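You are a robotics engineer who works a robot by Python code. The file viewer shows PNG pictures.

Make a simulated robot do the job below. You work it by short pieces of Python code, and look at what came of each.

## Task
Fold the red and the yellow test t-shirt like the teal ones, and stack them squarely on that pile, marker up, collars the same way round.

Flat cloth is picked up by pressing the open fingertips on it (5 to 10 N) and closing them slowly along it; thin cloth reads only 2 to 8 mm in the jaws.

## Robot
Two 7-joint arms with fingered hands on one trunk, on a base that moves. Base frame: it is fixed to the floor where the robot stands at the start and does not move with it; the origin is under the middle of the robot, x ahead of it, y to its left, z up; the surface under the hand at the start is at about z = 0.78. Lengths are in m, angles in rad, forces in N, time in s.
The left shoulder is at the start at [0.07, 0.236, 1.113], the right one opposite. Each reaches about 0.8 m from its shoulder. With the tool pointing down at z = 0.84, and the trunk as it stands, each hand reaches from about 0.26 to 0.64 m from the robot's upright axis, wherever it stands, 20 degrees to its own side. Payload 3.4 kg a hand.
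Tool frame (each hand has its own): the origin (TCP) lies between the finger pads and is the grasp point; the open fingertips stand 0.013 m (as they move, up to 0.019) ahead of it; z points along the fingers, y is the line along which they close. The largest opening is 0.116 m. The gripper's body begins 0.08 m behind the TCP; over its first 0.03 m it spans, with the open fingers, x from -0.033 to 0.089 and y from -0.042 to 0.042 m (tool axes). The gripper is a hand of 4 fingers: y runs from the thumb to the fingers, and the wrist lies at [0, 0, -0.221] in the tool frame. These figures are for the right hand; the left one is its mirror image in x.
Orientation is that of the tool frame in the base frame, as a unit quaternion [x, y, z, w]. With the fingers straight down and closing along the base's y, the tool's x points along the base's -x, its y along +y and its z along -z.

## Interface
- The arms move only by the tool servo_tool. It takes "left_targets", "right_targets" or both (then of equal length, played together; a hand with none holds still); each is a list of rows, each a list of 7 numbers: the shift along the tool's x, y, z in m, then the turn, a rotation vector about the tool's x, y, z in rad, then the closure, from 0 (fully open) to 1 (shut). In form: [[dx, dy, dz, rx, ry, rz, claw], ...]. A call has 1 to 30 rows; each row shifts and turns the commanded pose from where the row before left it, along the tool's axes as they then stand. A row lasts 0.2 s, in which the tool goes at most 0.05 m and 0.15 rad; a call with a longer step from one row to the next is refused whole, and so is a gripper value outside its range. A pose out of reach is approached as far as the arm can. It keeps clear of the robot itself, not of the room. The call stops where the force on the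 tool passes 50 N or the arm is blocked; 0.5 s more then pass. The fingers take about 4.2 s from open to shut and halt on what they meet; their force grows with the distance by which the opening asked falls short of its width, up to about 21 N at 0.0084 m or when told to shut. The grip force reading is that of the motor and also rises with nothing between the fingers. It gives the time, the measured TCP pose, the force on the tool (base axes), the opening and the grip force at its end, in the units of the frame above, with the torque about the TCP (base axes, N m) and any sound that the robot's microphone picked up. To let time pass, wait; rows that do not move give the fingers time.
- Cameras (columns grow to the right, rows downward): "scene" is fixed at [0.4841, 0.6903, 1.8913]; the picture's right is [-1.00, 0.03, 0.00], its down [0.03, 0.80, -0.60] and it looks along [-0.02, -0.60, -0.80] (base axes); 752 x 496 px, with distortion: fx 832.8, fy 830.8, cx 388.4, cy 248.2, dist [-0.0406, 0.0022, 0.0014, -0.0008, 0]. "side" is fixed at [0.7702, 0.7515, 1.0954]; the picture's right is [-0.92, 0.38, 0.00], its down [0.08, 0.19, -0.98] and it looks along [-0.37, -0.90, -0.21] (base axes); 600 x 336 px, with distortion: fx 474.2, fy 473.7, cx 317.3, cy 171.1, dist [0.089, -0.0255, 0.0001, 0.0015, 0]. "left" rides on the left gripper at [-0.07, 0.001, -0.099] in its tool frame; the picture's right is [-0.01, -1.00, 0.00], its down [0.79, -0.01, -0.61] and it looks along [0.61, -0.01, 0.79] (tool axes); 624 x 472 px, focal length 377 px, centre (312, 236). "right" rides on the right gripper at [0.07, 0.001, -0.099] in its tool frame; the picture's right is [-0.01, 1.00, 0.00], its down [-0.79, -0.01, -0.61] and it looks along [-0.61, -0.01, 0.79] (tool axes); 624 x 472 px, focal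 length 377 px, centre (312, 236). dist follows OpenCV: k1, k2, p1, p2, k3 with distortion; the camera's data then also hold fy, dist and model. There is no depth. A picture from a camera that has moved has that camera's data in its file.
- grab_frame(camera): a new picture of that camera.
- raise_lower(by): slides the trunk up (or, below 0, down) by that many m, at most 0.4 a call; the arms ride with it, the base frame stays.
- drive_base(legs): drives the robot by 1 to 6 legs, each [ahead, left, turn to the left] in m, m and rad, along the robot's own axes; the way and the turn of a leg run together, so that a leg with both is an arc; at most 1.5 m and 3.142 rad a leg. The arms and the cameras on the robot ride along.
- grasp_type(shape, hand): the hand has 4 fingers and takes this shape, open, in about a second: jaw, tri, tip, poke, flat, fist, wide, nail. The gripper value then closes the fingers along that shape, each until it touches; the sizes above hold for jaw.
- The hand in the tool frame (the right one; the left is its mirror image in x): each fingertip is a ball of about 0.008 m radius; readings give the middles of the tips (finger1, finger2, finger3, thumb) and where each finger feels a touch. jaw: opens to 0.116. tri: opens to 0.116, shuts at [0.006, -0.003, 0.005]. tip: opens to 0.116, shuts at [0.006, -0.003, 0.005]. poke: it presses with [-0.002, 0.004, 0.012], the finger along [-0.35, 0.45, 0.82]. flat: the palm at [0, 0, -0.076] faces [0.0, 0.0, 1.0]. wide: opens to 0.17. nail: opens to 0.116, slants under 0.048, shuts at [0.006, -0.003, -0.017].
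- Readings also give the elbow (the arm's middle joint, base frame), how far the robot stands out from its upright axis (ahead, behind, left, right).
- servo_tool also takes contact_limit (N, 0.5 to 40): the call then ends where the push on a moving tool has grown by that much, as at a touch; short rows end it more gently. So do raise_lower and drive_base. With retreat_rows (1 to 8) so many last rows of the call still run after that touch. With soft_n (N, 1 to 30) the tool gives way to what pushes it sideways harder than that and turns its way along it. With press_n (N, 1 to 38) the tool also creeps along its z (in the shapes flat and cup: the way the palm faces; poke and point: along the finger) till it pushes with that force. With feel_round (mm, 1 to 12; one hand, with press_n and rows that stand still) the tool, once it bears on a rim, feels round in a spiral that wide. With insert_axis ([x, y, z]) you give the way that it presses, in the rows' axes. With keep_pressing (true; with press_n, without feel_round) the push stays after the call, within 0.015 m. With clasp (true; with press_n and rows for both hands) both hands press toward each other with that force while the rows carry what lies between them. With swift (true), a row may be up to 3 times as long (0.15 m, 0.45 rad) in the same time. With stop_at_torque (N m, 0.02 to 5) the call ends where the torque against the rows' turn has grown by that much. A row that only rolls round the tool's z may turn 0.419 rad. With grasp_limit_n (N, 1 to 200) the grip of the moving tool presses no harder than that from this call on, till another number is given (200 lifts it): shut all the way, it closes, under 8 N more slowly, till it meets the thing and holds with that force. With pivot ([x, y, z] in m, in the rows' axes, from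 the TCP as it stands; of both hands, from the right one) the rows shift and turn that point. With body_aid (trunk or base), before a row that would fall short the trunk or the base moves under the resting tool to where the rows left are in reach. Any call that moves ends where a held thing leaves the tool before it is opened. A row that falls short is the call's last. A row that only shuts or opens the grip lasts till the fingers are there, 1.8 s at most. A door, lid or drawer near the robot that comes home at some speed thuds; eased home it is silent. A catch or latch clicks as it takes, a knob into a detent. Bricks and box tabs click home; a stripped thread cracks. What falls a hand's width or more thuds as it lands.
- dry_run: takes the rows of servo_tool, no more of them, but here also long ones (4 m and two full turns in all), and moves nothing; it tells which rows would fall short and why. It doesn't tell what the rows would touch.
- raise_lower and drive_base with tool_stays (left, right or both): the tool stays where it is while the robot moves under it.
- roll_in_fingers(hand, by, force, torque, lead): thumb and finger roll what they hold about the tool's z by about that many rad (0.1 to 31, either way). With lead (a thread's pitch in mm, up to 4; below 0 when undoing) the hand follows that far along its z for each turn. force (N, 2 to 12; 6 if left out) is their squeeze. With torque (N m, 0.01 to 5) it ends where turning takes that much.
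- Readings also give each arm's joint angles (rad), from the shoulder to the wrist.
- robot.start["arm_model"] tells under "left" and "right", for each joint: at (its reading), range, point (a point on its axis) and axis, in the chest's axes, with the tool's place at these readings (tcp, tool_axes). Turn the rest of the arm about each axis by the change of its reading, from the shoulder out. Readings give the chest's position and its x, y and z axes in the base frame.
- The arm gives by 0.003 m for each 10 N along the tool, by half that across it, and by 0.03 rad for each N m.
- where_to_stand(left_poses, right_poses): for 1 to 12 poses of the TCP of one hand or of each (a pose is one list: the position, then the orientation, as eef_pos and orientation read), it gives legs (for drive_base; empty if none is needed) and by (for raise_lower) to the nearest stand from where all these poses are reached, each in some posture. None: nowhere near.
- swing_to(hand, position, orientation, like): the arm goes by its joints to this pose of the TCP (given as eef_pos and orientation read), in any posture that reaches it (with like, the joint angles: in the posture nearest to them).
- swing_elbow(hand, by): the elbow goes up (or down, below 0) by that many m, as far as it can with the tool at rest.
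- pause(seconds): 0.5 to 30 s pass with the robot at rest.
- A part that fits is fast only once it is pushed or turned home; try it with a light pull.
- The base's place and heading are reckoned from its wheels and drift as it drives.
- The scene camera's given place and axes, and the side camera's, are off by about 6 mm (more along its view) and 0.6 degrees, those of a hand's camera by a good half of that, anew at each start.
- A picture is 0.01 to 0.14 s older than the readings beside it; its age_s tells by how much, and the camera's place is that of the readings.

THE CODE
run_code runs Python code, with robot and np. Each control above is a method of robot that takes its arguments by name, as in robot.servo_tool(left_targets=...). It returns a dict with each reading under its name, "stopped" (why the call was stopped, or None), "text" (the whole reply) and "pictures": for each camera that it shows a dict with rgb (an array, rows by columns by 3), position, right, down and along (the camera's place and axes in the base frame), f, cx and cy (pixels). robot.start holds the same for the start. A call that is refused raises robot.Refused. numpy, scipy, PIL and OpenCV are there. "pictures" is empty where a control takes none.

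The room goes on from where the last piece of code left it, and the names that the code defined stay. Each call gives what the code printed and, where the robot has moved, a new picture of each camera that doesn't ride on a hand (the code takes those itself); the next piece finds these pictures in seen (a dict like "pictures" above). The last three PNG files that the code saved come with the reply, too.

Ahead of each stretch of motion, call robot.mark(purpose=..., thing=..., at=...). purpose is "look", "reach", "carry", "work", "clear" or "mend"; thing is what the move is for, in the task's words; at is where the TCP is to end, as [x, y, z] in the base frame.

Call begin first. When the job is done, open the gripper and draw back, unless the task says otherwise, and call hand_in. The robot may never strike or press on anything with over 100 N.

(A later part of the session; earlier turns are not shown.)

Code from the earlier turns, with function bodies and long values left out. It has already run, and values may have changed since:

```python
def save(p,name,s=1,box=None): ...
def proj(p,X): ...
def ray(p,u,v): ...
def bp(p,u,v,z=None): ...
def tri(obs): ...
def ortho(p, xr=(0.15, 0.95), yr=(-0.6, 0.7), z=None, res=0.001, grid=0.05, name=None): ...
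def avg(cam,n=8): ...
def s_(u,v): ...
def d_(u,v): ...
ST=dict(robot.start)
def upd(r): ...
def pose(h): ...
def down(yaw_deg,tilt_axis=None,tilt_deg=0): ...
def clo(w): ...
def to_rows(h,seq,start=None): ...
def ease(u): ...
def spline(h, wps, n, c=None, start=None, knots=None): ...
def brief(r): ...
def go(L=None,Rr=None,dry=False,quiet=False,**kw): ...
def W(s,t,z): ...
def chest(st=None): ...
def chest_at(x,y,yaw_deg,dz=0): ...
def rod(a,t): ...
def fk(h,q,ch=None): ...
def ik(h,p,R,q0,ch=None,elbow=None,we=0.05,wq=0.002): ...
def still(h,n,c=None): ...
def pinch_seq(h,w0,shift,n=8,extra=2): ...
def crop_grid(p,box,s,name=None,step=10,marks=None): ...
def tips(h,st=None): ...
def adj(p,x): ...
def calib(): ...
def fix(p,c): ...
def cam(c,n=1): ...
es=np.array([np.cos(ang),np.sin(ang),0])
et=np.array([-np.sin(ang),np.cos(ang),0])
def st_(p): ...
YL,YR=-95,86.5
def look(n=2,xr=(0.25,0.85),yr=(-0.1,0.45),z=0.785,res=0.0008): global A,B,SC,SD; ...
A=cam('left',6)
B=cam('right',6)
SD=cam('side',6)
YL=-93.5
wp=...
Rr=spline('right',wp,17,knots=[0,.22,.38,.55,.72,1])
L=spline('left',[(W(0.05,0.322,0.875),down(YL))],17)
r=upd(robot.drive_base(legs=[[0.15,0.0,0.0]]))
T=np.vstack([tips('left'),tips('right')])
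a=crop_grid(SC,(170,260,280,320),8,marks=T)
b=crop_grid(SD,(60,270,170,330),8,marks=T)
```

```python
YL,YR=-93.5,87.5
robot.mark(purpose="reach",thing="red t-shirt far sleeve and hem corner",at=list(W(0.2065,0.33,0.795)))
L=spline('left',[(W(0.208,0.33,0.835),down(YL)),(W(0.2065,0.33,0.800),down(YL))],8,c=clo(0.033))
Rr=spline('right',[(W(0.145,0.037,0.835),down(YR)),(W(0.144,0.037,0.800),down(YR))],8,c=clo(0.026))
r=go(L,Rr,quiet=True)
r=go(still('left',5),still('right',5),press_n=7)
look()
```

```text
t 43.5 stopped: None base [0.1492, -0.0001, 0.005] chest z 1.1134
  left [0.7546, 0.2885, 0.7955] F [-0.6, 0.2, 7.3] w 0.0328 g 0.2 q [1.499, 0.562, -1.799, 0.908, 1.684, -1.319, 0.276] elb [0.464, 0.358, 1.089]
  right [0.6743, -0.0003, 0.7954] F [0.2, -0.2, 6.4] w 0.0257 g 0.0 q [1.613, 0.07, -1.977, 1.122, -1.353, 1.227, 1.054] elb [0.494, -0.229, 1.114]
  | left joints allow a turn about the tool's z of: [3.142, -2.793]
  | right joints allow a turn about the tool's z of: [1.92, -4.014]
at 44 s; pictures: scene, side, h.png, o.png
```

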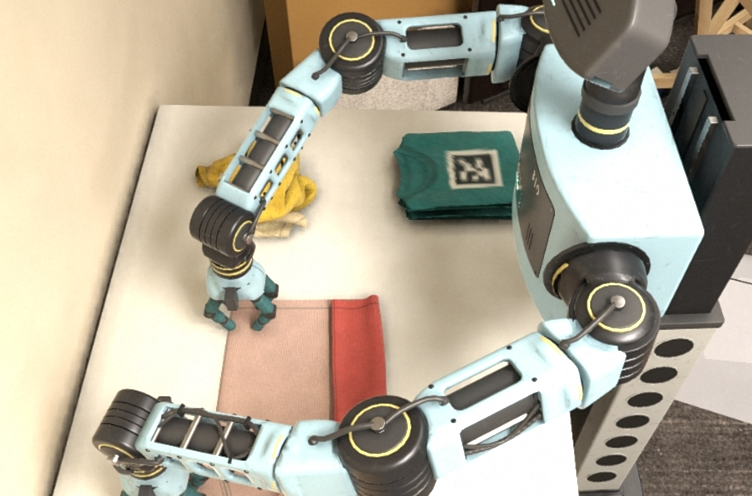

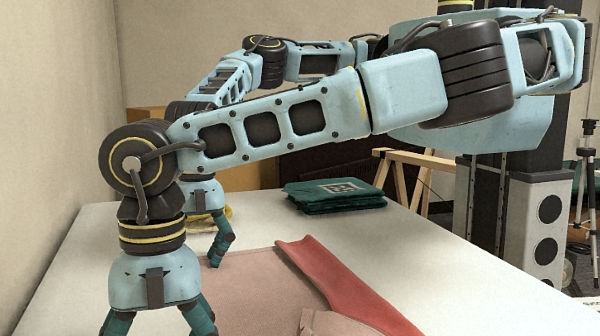

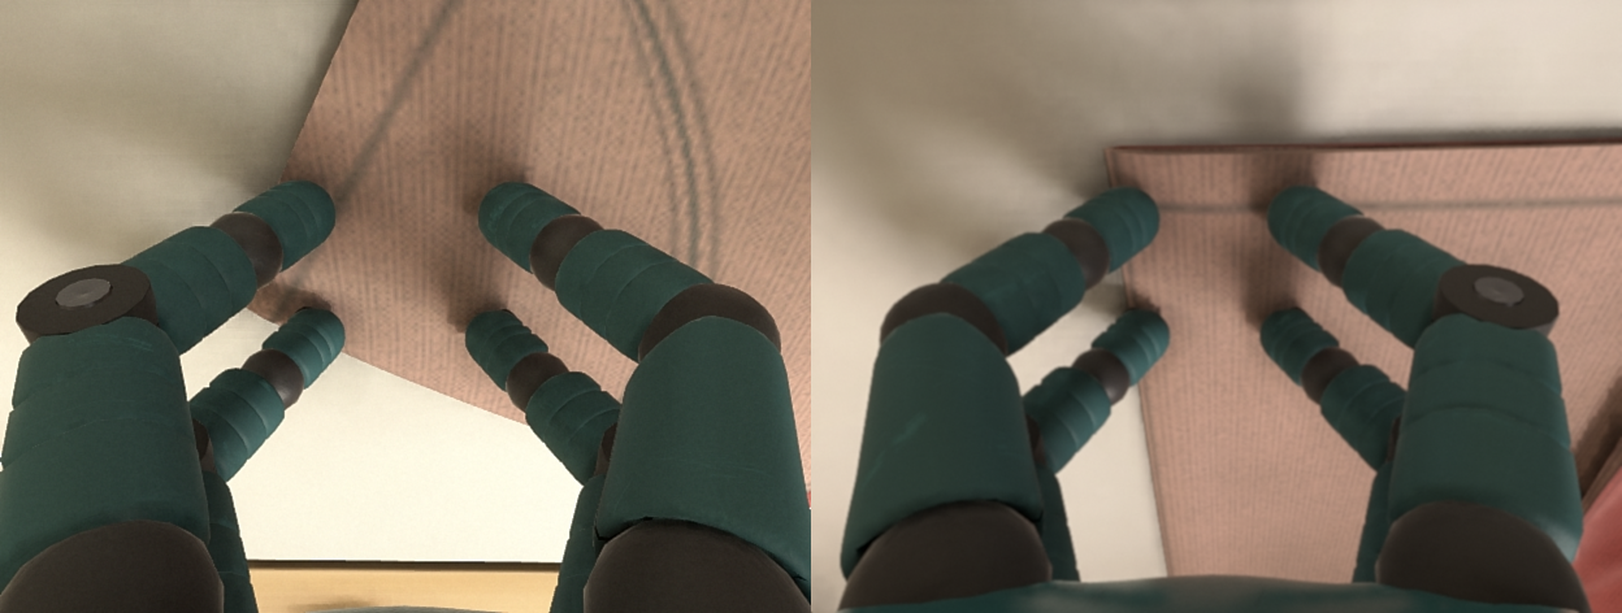

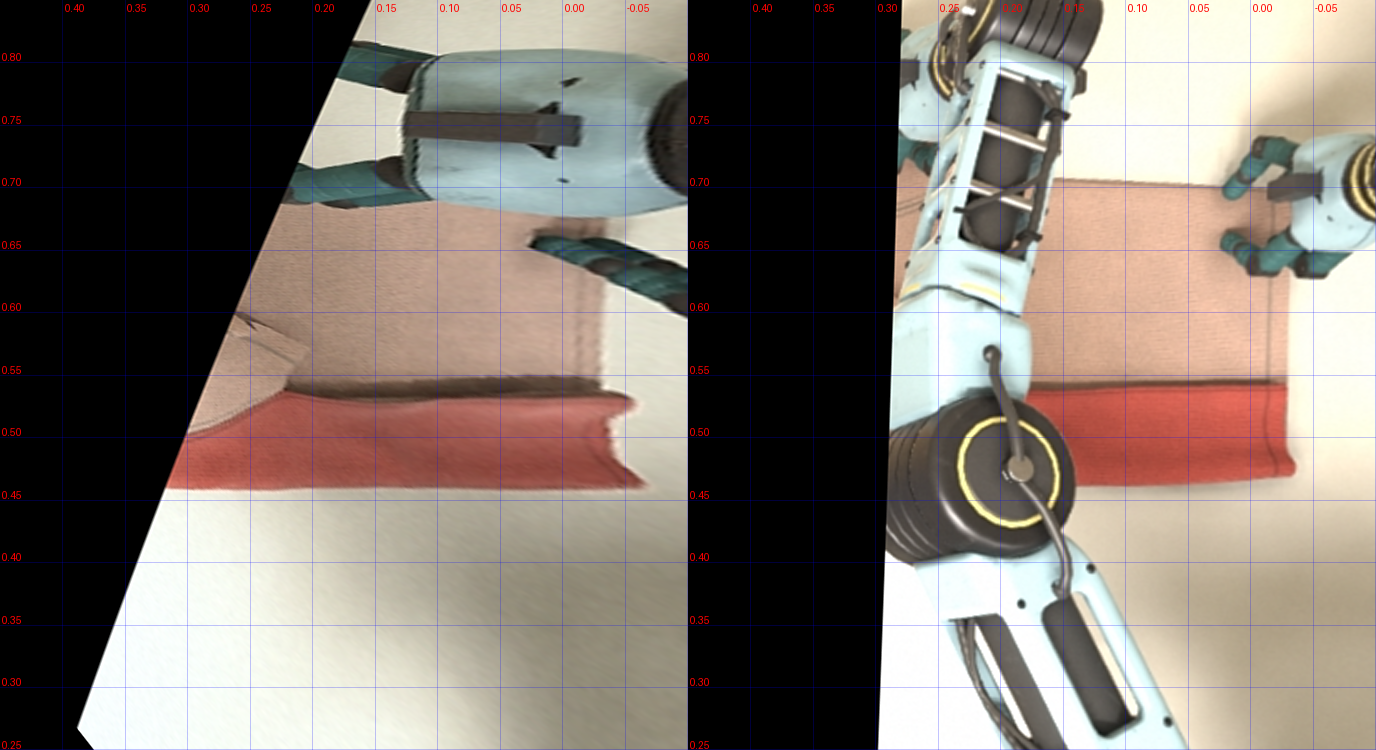

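```python
robot.mark(purpose="work",thing="red t-shirt far side",at=list(W(0.008,0.33,0.815)))
r=go(pinch_seq('left',0.033,-es*0.0175,n=8),pinch_seq('right',0.026,-es*0.014,n=8),press_n=7)
print(st_(pose('left')[0]),st_(pose('right')[0]))
L=spline('left',[(W(0.176,0.33,0.838),down(YL,et,-3)),(W(0.135,0.331,0.870),down(YL,et,-10)),(W(0.085,0.331,0.878),down(YL,et,-18)),(W(0.038,0.331,0.856),down(YL,et,-27)),(W(0.008,0.331,0.817),down(YL,et,-35))],18,knots=[0,.2,.4,.6,.8,1])
Rr=spline('right',[(W(0.127,0.037,0.812),down(YR,et,-3)),(W(0.114,0.037,0.826),down(YR,et,-10)),(W(0.097,0.037,0.829),down(YR,et,-18)),(W(0.081,0.037,0.821),down(YR,et,-27)),(W(0.070,0.037,0.808),down(YR,et,-35))],18,knots=[0,.2,.4,.6,.8,1])
d=go(L,Rr,dry=True)
if 'every row is in reach' in d['text'] and ST['left_grasp_force']>10 and ST['right_grasp_force']>10:
    r=go(L,Rr)
look()
```

```text
t 45.9 stopped: None base [0.1492, -0.0001, 0.005] chest z 1.1133
  left [0.7372, 0.2897, 0.7929] F [1.0, -1.0, 6.3] w 0.0144 g 20.7 q [1.508, 0.646, -1.806, 1.059, 1.656, -1.304, 0.344] elb [0.453, 0.378, 1.092]
  right [0.6612, 0.0001, 0.7929] F [1.3, 0.5, 6.3] w 0.0129 g 21.3 q [1.627, 0.096, -1.986, 1.206, -1.368, 1.208, 1.112] elb [0.494, -0.236, 1.117]
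  | left joints allow a turn about the tool's z of: [3.316, -2.618]
  | right joints allow a turn about the tool's z of: [1.92, -4.014]
[0.1884 0.3298 0.7929] [0.1302 0.0361 0.7929]
left_targets n 18 max step 0.023 0.065
right_targets n 18 max step 0.008 0.065
every row is in reach
left fingertips at the last pose, as now bent (base frame): [[0.561, 0.283, 0.817], [0.566, 0.32, 0.817], [0.552, 0.321, 0.808], [0.549, 0.283, 0.807]]
right fingertips at the last pose, as now bent (base frame): [[0.595, -0.014, 0.801], [0.596, 0.024, 0.799], [0.609, 0.024, 0.808], [0.608, -0.014, 0.809]]
t 50.0 stopped: None base [0.1492, -0.0001, 0.005] chest z 1.113
  left [0.5568, 0.3018, 0.8145] F [1.3, 0.4, 0.8] w 0.0137 g 20.8 q [1.482, 1.637, -1.977, 2.454, 0.613, -0.899, 1.098] elb [0.226, 0.51, 1.101]
  right [0.6005, 0.0047, 0.8056] F [2.0, 1.1, 1.7] w 0.0125 g 20.6 q [1.862, 0.058, -2.211, 1.937, -2.142, 1.152, 2.149] elb [0.487, -0.229, 1.176]
  | left joints allow a turn about the tool's z of: [4.014, -1.92]
  | right joints allow a turn about the tool's z of: [1.571, -2.443]
at 50 s; pictures: scene, side, h.png, o.png
```

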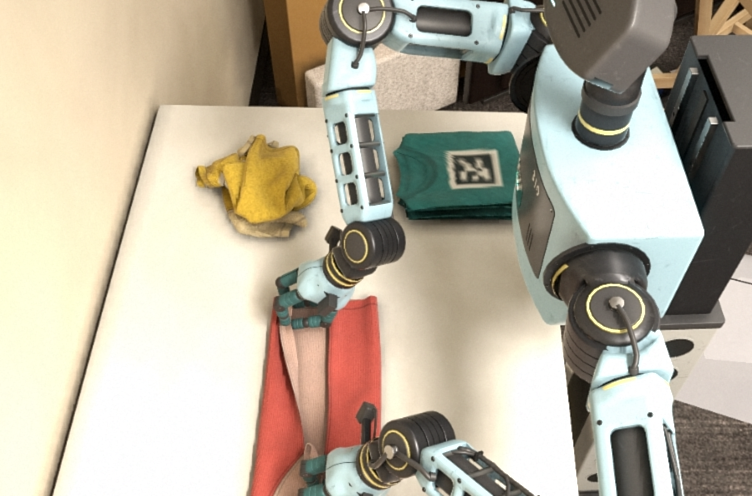

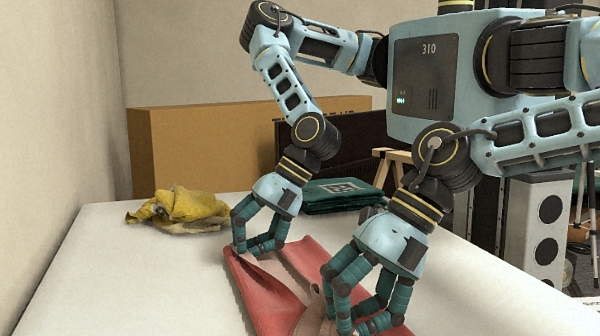

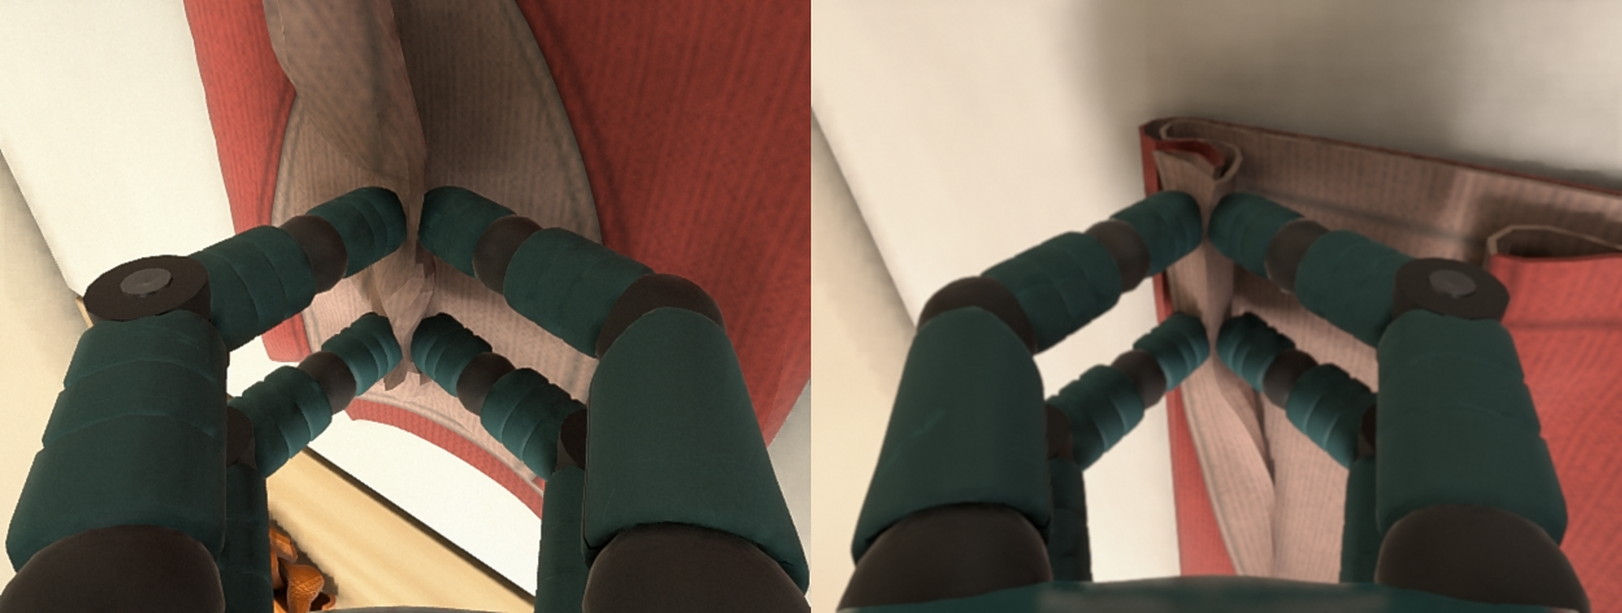

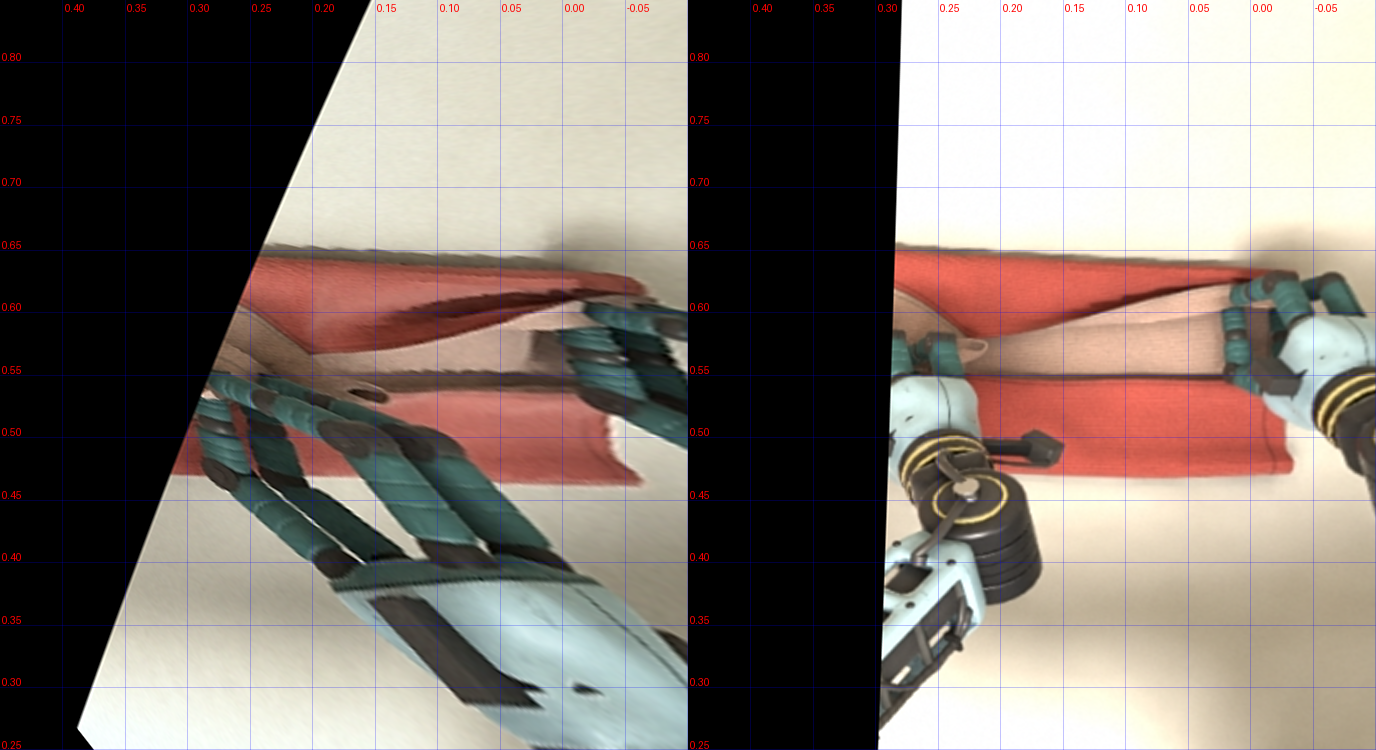

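```python
robot.mark(purpose="clear",thing="red t-shirt far side",at=list(W(-0.05,0.30,0.885)))
L=spline('left',[(W(0.000,0.328,0.817),down(YL,et,-20)),(W(-0.016,0.312,0.819),down(YL,et,2)),(W(-0.062,0.300,0.823),down(YL,et,18)),(W(-0.04,0.29,0.89),down(YL,et,0))],20,c=lambda u:clo(min(0.033,0.1*u)),knots=[0,.25,.47,.72,1])
Rr=spline('right',[(W(0.063,0.037,0.808),down(YR,et,-20)),(W(0.048,0.037,0.810),down(YR,et,0)),(W(0.022,0.037,0.816),down(YR,et,12)),(W(-0.02,0.02,0.885),down(YR))],20,c=lambda u:clo(min(0.028,0.085*u)),knots=[0,.25,.47,.72,1])
d=go(L,Rr,dry=True)
if 'every row is in reach' in d['text']: r=go(L,Rr)
look()
```

```text
left_targets n 20 max step 0.019 0.134
right_targets n 20 max step 0.015 0.122
every row is in reach
left fingertips at the last pose, as now bent (base frame): [[0.512, 0.245, 0.889], [0.516, 0.283, 0.888], [0.499, 0.284, 0.888], [0.496, 0.246, 0.888]]
right fingertips at the last pose, as now bent (base frame): [[0.503, -0.026, 0.883], [0.503, 0.012, 0.883], [0.52, 0.012, 0.883], [0.519, -0.026, 0.882]]
t 55.0 stopped: None base [0.1492, -0.0001, 0.005] chest z 1.1127
  left [0.507, 0.2644, 0.8898] F [-0.5, -0.2, 0.0] w 0.0324 g 0.1 q [1.799, 1.337, -1.812, 2.309, 1.593, -1.524, 0.904] elb [0.308, 0.495, 1.127]
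  right [0.5103, -0.0066, 0.8848] F [0.0, 0.1, -0.5] w 0.0289 g 0.0 q [1.944, 0.318, -1.925, 1.967, -1.316, 1.227, 1.588] elb [0.472, -0.296, 1.202]
  | left joints allow a turn about the tool's z of: [3.84, -2.094]
  | right joints allow a turn about the tool's z of: [2.094, -4.538]
at 55 s; pictures: scene, side, h.png, o.png
```

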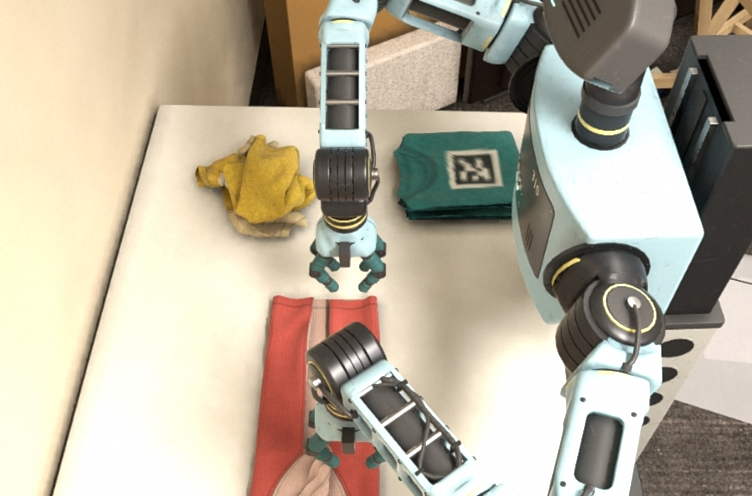

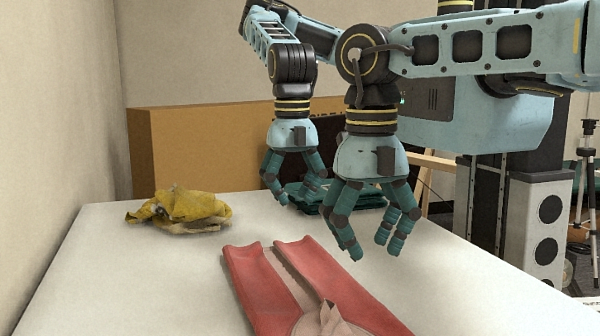

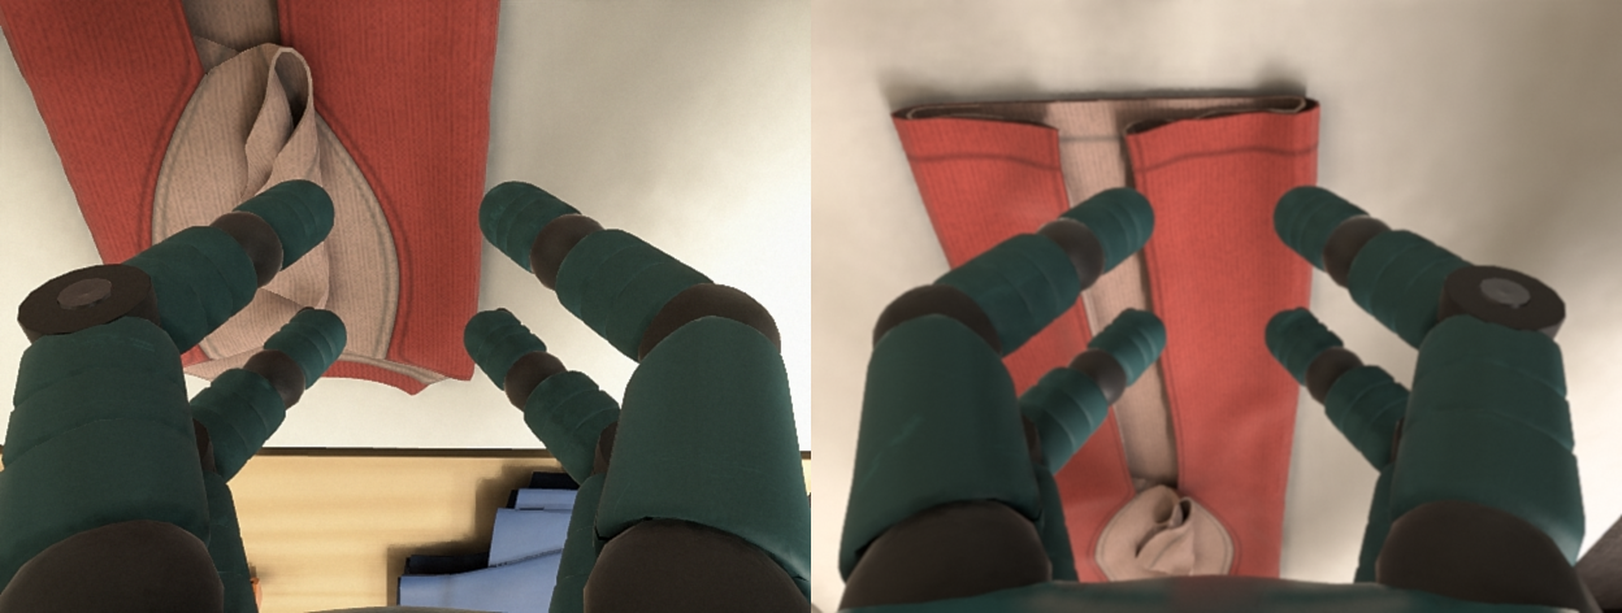

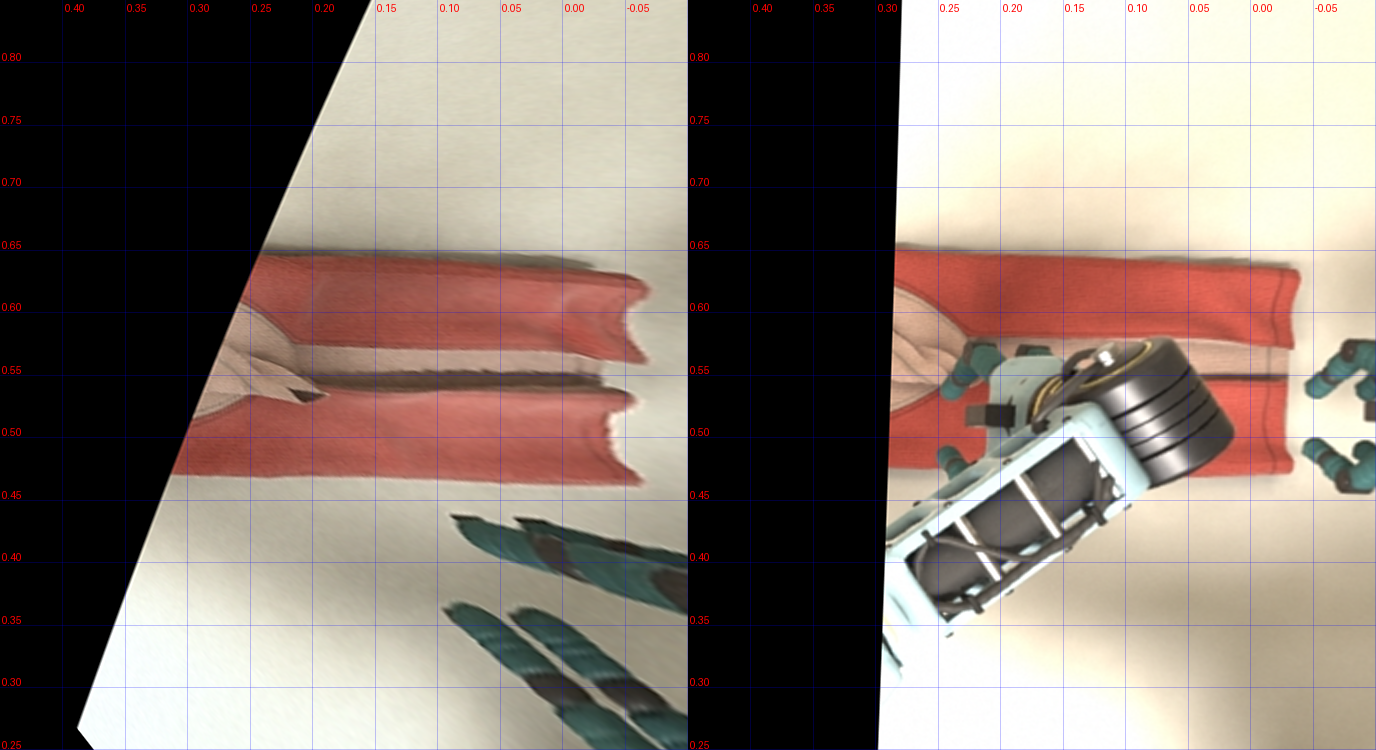

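```python
A=cam('left',6);B=cam('right',6);SD=cam('side',6);SC=cam('scene',6)
crop_grid(A,(100,10,330,310),4,'a.png',step=20)
crop_grid(B,(210,355,340,450),9,'b.png',step=10)
a=crop_grid(SD,(285,285,385,336),8,step=10); b=crop_grid(SC,(265,445,365,496),8,step=10)
save(np.vstack([np.array(a),np.array(b)]),'m.png')
```

```text
at 55 s; pictures: a.png, b.png, m.png
```

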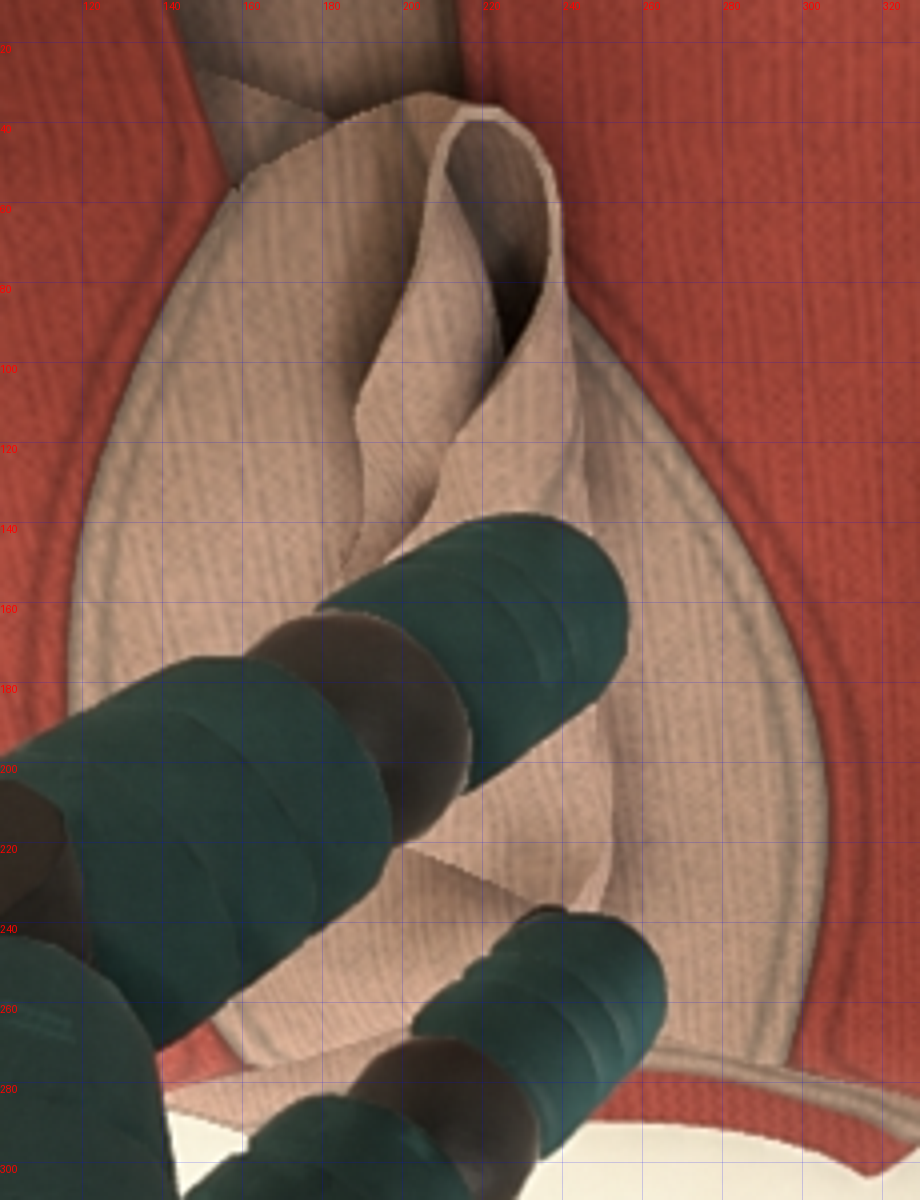

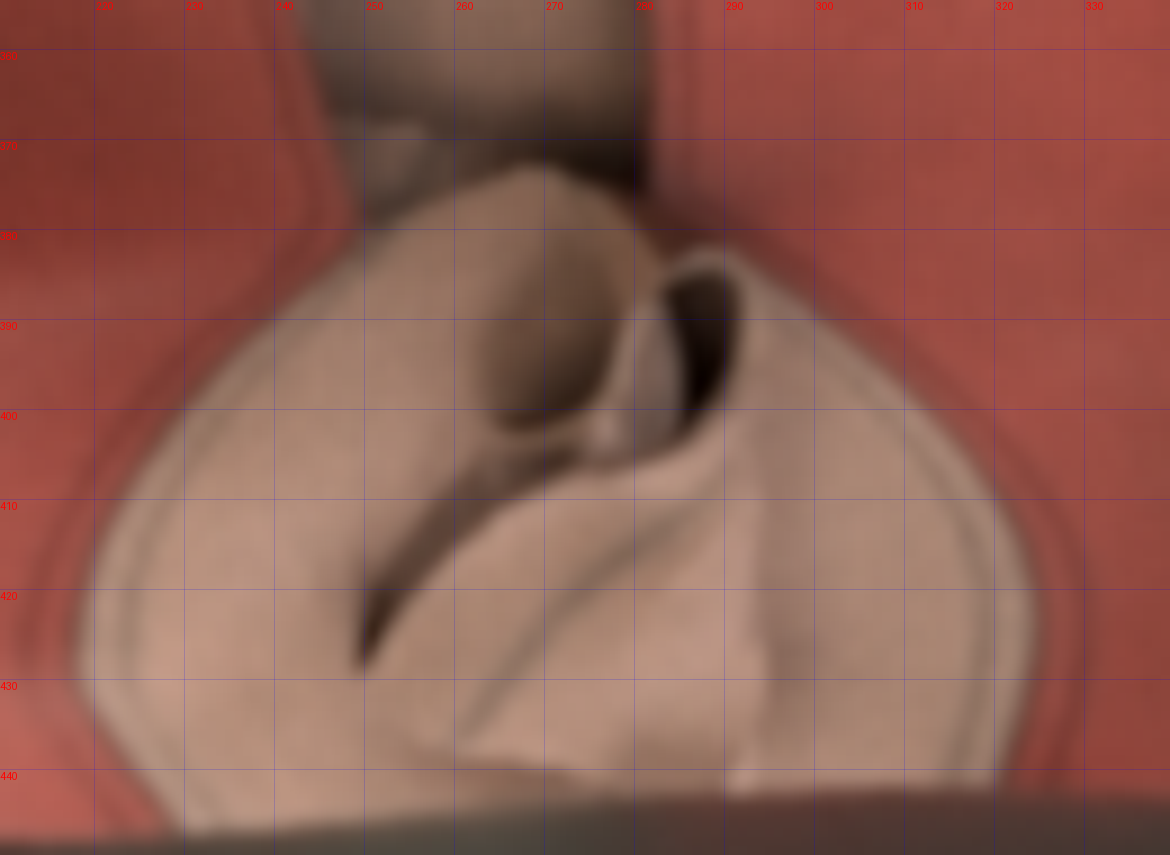

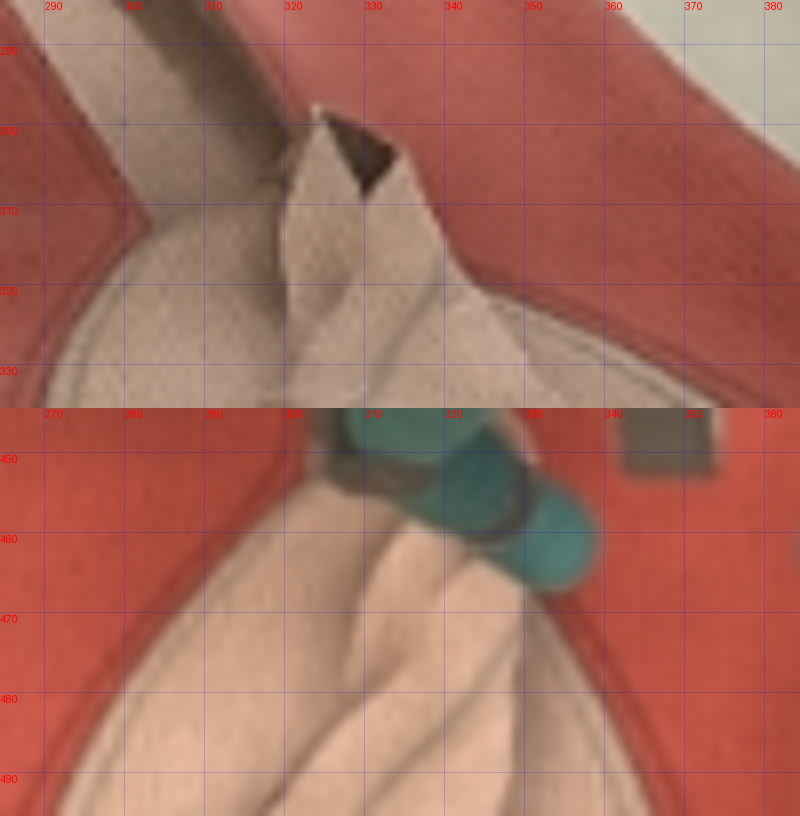

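```python
for n,o in dict(cuffA=[(A,220,38),(B,288,383),(SD,329,300)],mid=[(A,213,120),(B,275,407)],edge=[(A,243,116),(B,293,410),(SD,343,320)],top=[(A,245,236),(B,291,441)],seamfar=[(A,117,180),(B,218,425)],seamnear=[(A,306,210),(B,325,423)],pit=[(A,159,57),(B,250,380),(SD,303.5,313),(SC,303,454)]).items():
    X,e=tri(o); print(n,X.round(3),st_(X),e)
for n,(u,v) in dict(neck=(317,303),shnear=(363,292)).items(): print(n,st_(bp(A,u,v,0.786)),bp(A,u,v,0.786).round(3))
for n,(u,v) in dict(far=(892,116),near=(1320,104),farb=(905,110),nearb=(1303,95)).items(): print(n,st_(bp(B,(u-811)/1.3,v/1.3,0.79)),bp(B,(u-811)/1.3,v/1.3,0.79).round(3))
for n,o in dict(far=[(B,(892-811)/1.3,116/1.3),(SC,273,297),(SD,223,247)],near=[(B,(1320-811)/1.3,104/1.3),(SC,375,296.5),(SD,308,235)]).items():
    X,e=tri(o); print(n,X.round(3),st_(X),e)
save(SD,'d.png',4,(400,100,600,336))
for u,v in [(471,200),(470,240),(505,200),(505,255)]:
    d=ray(SD,u,v); print([ (SD['position']+(y-SD['position'][1])/d[1]*d).round(3) for y in(-0.1,0.1)])
```

```text
cuffA [0.544 0.224 0.801] [-2.000e-04  2.526e-01  8.009e-01] [array([4.4, 0.1]), array([-1. ,  0.6]), array([-0.8,  0.1])]
mid [0.558 0.261 0.802] [0.0112 0.29   0.8018] [array([-1.9,  0.3]), array([ 1. , -0.3])]
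edge [0.543 0.265 0.798] [-0.0043  0.2935  0.7977] [array([0.6, 8.3]), array([-0.2, -5.6]), array([-0.3, -2.8])]
top [0.552 0.336 0.8  ] [4.000e-04 3.651e-01 7.996e-01] [array([ 2. , -0.4]), array([-1.1,  0.4])]
seamfar [0.619 0.292 0.802] [0.0699 0.3251 0.8016] [array([-0.8,  0.2]), array([ 0.5, -0.2])]
seamnear [0.514 0.328 0.785] [-0.0369  0.3549  0.7852] [array([ 0.2, -0. ]), array([-0.1,  0. ])]
pit [0.58  0.231 0.793] [0.0347 0.2615 0.7927] [array([-2.1, -2.4]), array([-0.8,  0.7]), array([1.2, 0.6]), array([0.1, 0.1])]
neck [-0.0456  0.4419  0.786 ] [0.51  0.416 0.786]
shnear [-0.0806  0.4292  0.786 ] [0.475 0.405 0.786]
far [0.1041 0.0065 0.79  ] [ 0.633 -0.028  0.79 ]
near [-0.0592  0.0009  0.79  ] [ 0.47  -0.023  0.79 ]
farb [0.0983 0.0043 0.79  ] [ 0.627 -0.03   0.79 ]
nearb [-0.0524 -0.0022  0.79  ] [ 0.477 -0.027  0.79 ]
far [ 0.632 -0.029  0.795] [0.1026 0.0051 0.7954] [array([-4. ,  0.2]), array([ 0.8, -0.1]), array([0.2, 0.5])]
near [ 0.474 -0.026  0.797] [-0.0554 -0.0009  0.7971] [array([-4.9,  0.1]), array([-0.1, -0.9]), array([1.5, 0.2])]
[array([ 0.047, -0.1  ,  0.801]), array([0.218, 0.1  , 0.87 ])]
[array([ 0.042, -0.1  ,  0.703]), array([0.214, 0.1  , 0.796])]
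[array([-0.051, -0.1  ,  0.791]), array([0.142, 0.1  , 0.862])]
[array([-0.065, -0.1  ,  0.651]), array([0.132, 0.1  , 0.755])]
at 55 s; pictures: d.png
```

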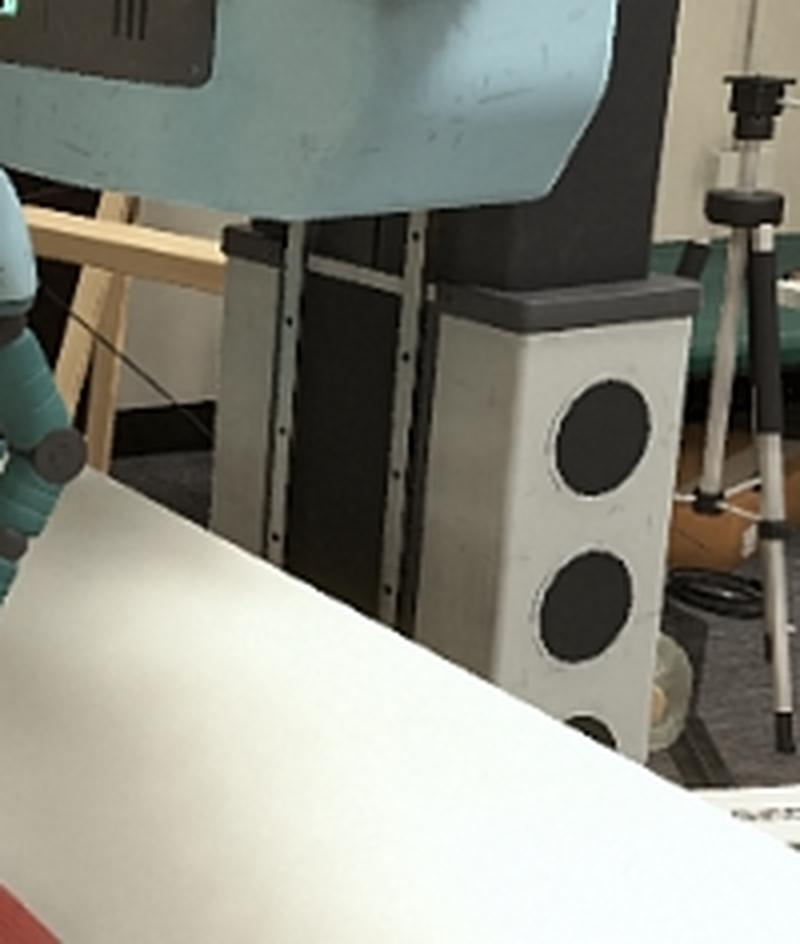

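```python
ang=np.radians(-1.5); O=np.array([0.552,-0.027,0]); es=np.array([np.cos(ang),np.sin(ang),0]); et=np.array([-np.sin(ang),np.cos(ang),0])
YL,YR=-91.5,88.5
path=[(0.018,0.795,0),(0.08,0.87,0),(0.17,0.925,0),(0.27,0.93,-5),(0.365,0.89,-8),(0.425,0.82,-10)]
for bx,by,dz,hd in [(0.19,0.11,0,0),(0.2,0.13,-0.05,0),(0.2,0.11,-0.05,6)]:
    ch=chest_at(bx,by,hd,dz); print(bx,by,dz,hd)
    for h,s,y in [('left',0.07,YL),('right',-0.07,YR)]:
        q=np.array(ST[h+'_joint angles'])
        for t,z,pi in [path[0],path[2],path[-1],(0.425,0.82,0)]:
            q,e,er,pts=ik(h,W(s,t,z),down(y,es,pi),q,ch); print('  ',h,t,pi,q.round(2),round(e,4),round(er,3),pts[3].round(2))
```

```text
0.19 0.11 0 0
   left 0.018 0 [ 1.46 -0.19 -1.77  1.12  1.55 -1.36  1.29] 0.0001 0.0 [0.52 0.27 1.08]
   left 0.17 0 [ 1.7   0.39 -1.62  1.71  1.69 -1.56  1.29] 0.0 0.0 [0.52 0.43 1.15]
   left 0.425 -10 [ 1.51  1.21 -1.74  1.86  1.63 -1.26  0.6 ] 0.0 0.0 [0.38 0.6  1.1 ]
   left 0.425 0 [ 1.55  1.13 -1.77  1.9   1.49 -1.37  0.76] 0.0 0.0 [0.4  0.58 1.11]
   right 0.018 0 [ 1.88  0.66 -2.24  2.38 -1.75  1.07  1.71] 0.0 0.0 [ 0.48 -0.27  1.17]
   right 0.17 0 [ 1.98  0.2  -1.77  2.04 -1.25  1.3   1.78] 0.0 0.0 [ 0.51 -0.15  1.22]
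   right 0.425 -10 [ 1.26 -0.38 -1.57  1.28 -1.89  1.46  1.68] 0.0578 0.316 [0.49 0.01 1.04]
   right 0.425 0 [ 1.25 -0.38 -1.57  1.28 -1.91  1.38  1.68] 0.0408 0.22 [0.49 0.01 1.04]
0.2 0.13 -0.05 0
   left 0.018 0 [ 1.56 -0.24 -1.72  1.11  1.63 -1.43  1.33] 0.0001 0.0 [0.53 0.28 1.06]
   left 0.17 0 [ 1.78  0.33 -1.55  1.67  1.78 -1.64  1.32] 0.0 0.0 [0.53 0.43 1.12]
   left 0.425 -10 [ 1.59  1.22 -1.68  1.96  1.68 -1.38  0.69] 0.0 0.0 [0.39 0.62 1.06]
   left 0.425 0 [ 1.63  1.13 -1.71  1.98  1.56 -1.48  0.83] 0.0 0.0 [0.41 0.6  1.07]
   right 0.018 0 [ 2.    0.82 -2.17  2.49 -1.6   1.18  1.62] 0.001 0.006 [ 0.46 -0.29  1.13]
   right 0.17 0 [ 2.12  0.29 -1.71  2.1  -1.09  1.35  1.74] 0.0 0.0 [ 0.5  -0.15  1.2 ]
   right 0.425 -10 [ 1.47 -0.38 -1.57  1.33 -1.67  1.49  1.74] 0.0487 0.269 [0.51 0.03 1.04]
   right 0.425 0 [ 1.45 -0.38 -1.57  1.33 -1.7   1.42  1.74] 0.0316 0.172 [0.51 0.03 1.04]
0.2 0.11 -0.05 6
   left 0.018 0 [ 1.55 -0.32 -1.72  1.05  1.63 -1.44  1.24] 0.0001 0.0 [0.51 0.27 1.06]
   left 0.17 0 [ 1.77  0.24 -1.55  1.59  1.77 -1.64  1.23] 0.0 0.0 [0.51 0.42 1.12]
   left 0.425 -10 [ 1.57  1.07 -1.65  1.83  1.69 -1.39  0.61] 0.0 0.0 [0.38 0.6  1.06]
   left 0.425 0 [ 1.61  0.99 -1.69  1.86  1.57 -1.48  0.74] 0.0 0.0 [0.4  0.59 1.07]
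   right 0.018 0 [ 1.96  0.85 -2.14  2.49 -1.59  1.22  1.7 ] 0.0083 0.045 [ 0.5  -0.28  1.12]
   right 0.17 0 [ 2.09  0.34 -1.7   2.12 -1.11  1.37  1.84] 0.0 0.0 [ 0.53 -0.15  1.19]
   right 0.425 -10 [ 1.48 -0.38 -1.57  1.25 -1.65  1.51  1.76] 0.043 0.237 [0.52 0.04 1.04]
   right 0.425 0 [ 1.47 -0.38 -1.57  1.26 -1.68  1.44  1.77] 0.0258 0.141 [0.52 0.04 1.04]
at 55 s; pictures: none, as the robot has not moved
```

```python
robot.mark(purpose="reach",thing="red t-shirt hem corners",at=list(W(0.073,0.0,0.795)))
L=spline('left',[(W(0.06,0.13,0.885),down(YL)),(W(0.074,0.0,0.84),down(YL))],11,c=clo(0.024))
Rr=spline('right',[(W(-0.074,0.0,0.84),down(YR))],11,c=clo(0.024))
d=go(L,Rr,dry=True)
if 'every row is in reach' in d['text']: r=go(L,Rr)
A=cam('left',3);B=cam('right',3)
TL=tips('left');TR=tips('right');TL[:,2]=0.79;TR[:,2]=0.79
save(np.hstack([np.array(crop_grid(A,(100,0,524,320),1.8,step=50,marks=TL)),np.array(crop_grid(B,(100,0,524,320),1.8,step=50,marks=TR))]),'h.png')
```

```text
left_targets n 11 max step 0.045 0.009
right_targets n 11 max step 0.008 0.003
every row is in reach
left fingertips at the last pose, as now bent (base frame): [[0.648, -0.049, 0.835], [0.65, -0.011, 0.835], [0.602, -0.01, 0.835], [0.6, -0.048, 0.835]]
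right fingertips at the last pose, as now bent (base frame): [[0.455, -0.044, 0.835], [0.456, -0.006, 0.836], [0.5, -0.007, 0.835], [0.499, -0.045, 0.836]]
t 58.5 stopped: None base [0.1492, -0.0001, 0.005] chest z 1.1133
  left [0.6252, -0.0296, 0.8401] F [-0.7, -0.3, 0.4] w 0.023 g 0.0 q [1.592, 0.131, -1.756, 1.367, 1.625, -1.391, 1.197] elb [0.494, 0.243, 1.114]
  right [0.4785, -0.0259, 0.8395] F [-0.1, 0.2, 0.5] w 0.0226 g 0.0 q [1.899, 0.344, -2.018, 2.107, -1.457, 1.131, 1.698] elb [0.475, -0.304, 1.188]
  | left joints allow a turn about the tool's z of: [4.189, -1.745]
  | right joints allow a turn about the tool's z of: [1.92, -4.712]
at 59 s; pictures: scene, side, h.png
```

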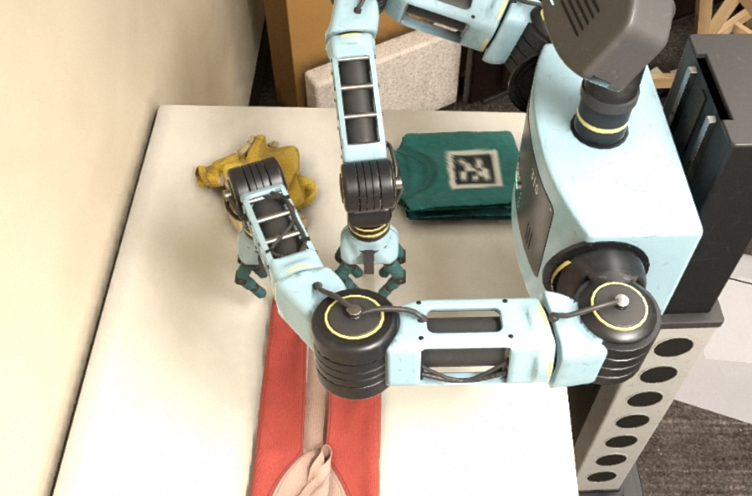

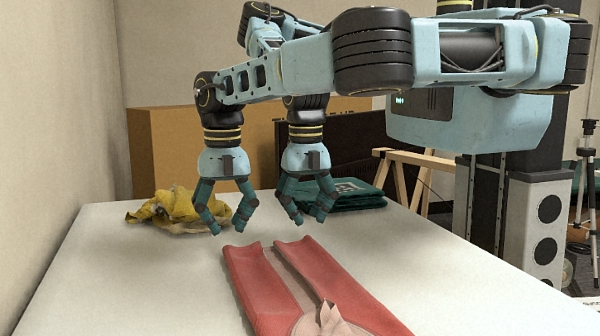

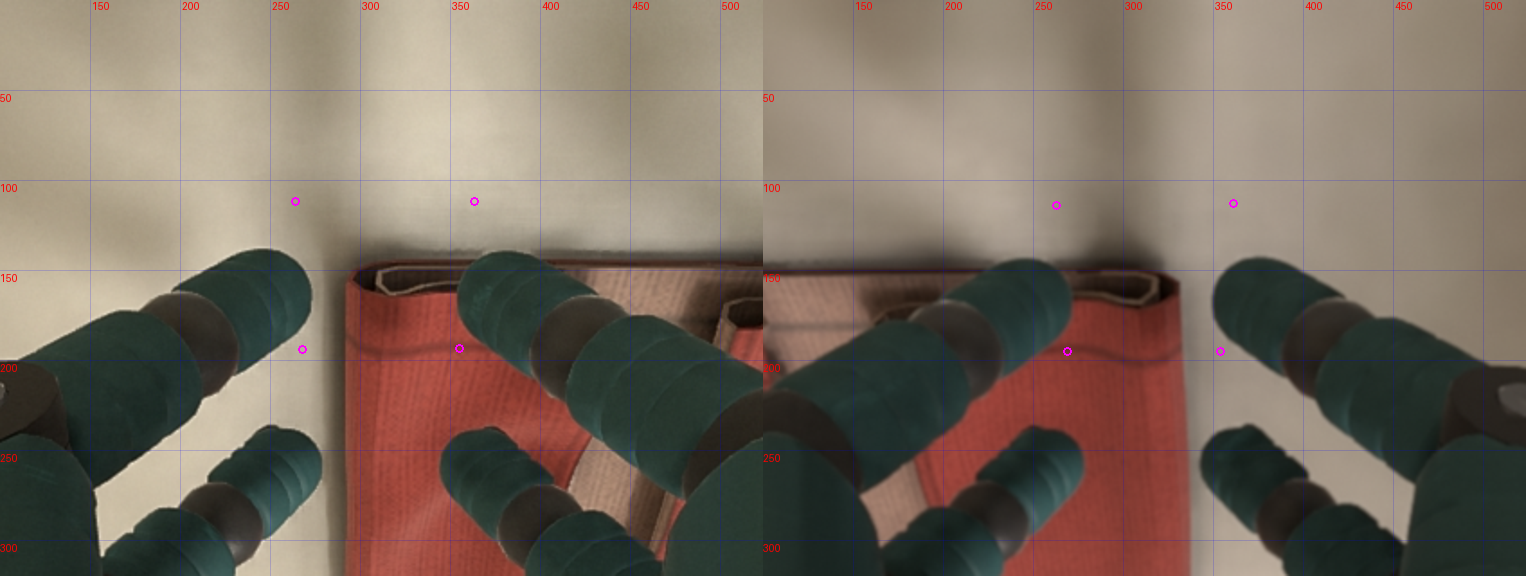

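```python
L=spline('left',[(W(0.074,0.001,0.801),down(YL))],4); Rr=spline('right',[(W(-0.0755,0.0,0.801),down(YR))],4)
r=go(L,Rr,quiet=True)
r=go(still('left',5),still('right',5),press_n=6,quiet=True)
print(r['left_eef_pos'],r['right_eef_pos'],r['left_force'],r['right_force'])
robot.mark(purpose="work",thing="red t-shirt hem",at=list(W(0.07,0.0,0.795)))
r=go(pinch_seq('left',0.024,-es*0.004,n=7),pinch_seq('right',0.024,es*0.004,n=7),press_n=6)
print(r['left_fingertips'],r['right_fingertips'])
A=cam('left',3);B=cam('right',3)
save(np.hstack([A['rgb'][120:360,170:454],B['rgb'][120:360,170:454]]),'h.png',2.7)
```

```text
[0.6256, -0.0276, 0.7958] [0.4761, -0.0254, 0.7967] [-0.5, -0.9, 5.9] [0.6, -0.2, 5.2]
t 65.6 stopped: None base [0.1492, -0.0001, 0.005] chest z 1.1133
  left [0.6212, -0.0273, 0.7948] F [-0.3, -1.5, 4.7] w 0.0 g 21.1 q [1.506, 0.119, -1.794, 1.335, 1.562, -1.332, 1.204] elb [0.493, 0.24, 1.089]
  right [0.4803, -0.0252, 0.7953] F [0.0, -0.3, 5.2] w 0.0 g 20.9 q [1.813, 0.291, -2.094, 2.058, -1.573, 1.07, 1.728] elb [0.484, -0.291, 1.164]
  | left joints allow a turn about the tool's z of: [4.189, -1.745]
  | right joints allow a turn about the tool's z of: [1.222, -4.712]
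[[-0.0185, 0.004, 0.0046], [0.019, 0.0073, 0.0035], [0.0191, -0.009, 0.0026], [-0.0189, -0.0051, 0.0046]] [[0.019, 0.0046, 0.0049], [-0.0189, 0.0072, 0.0048], [-0.0192, -0.0104, 0.0033], [0.0194, -0.0039, 0.0047]]
at 66 s; pictures: scene, side, h.png
```

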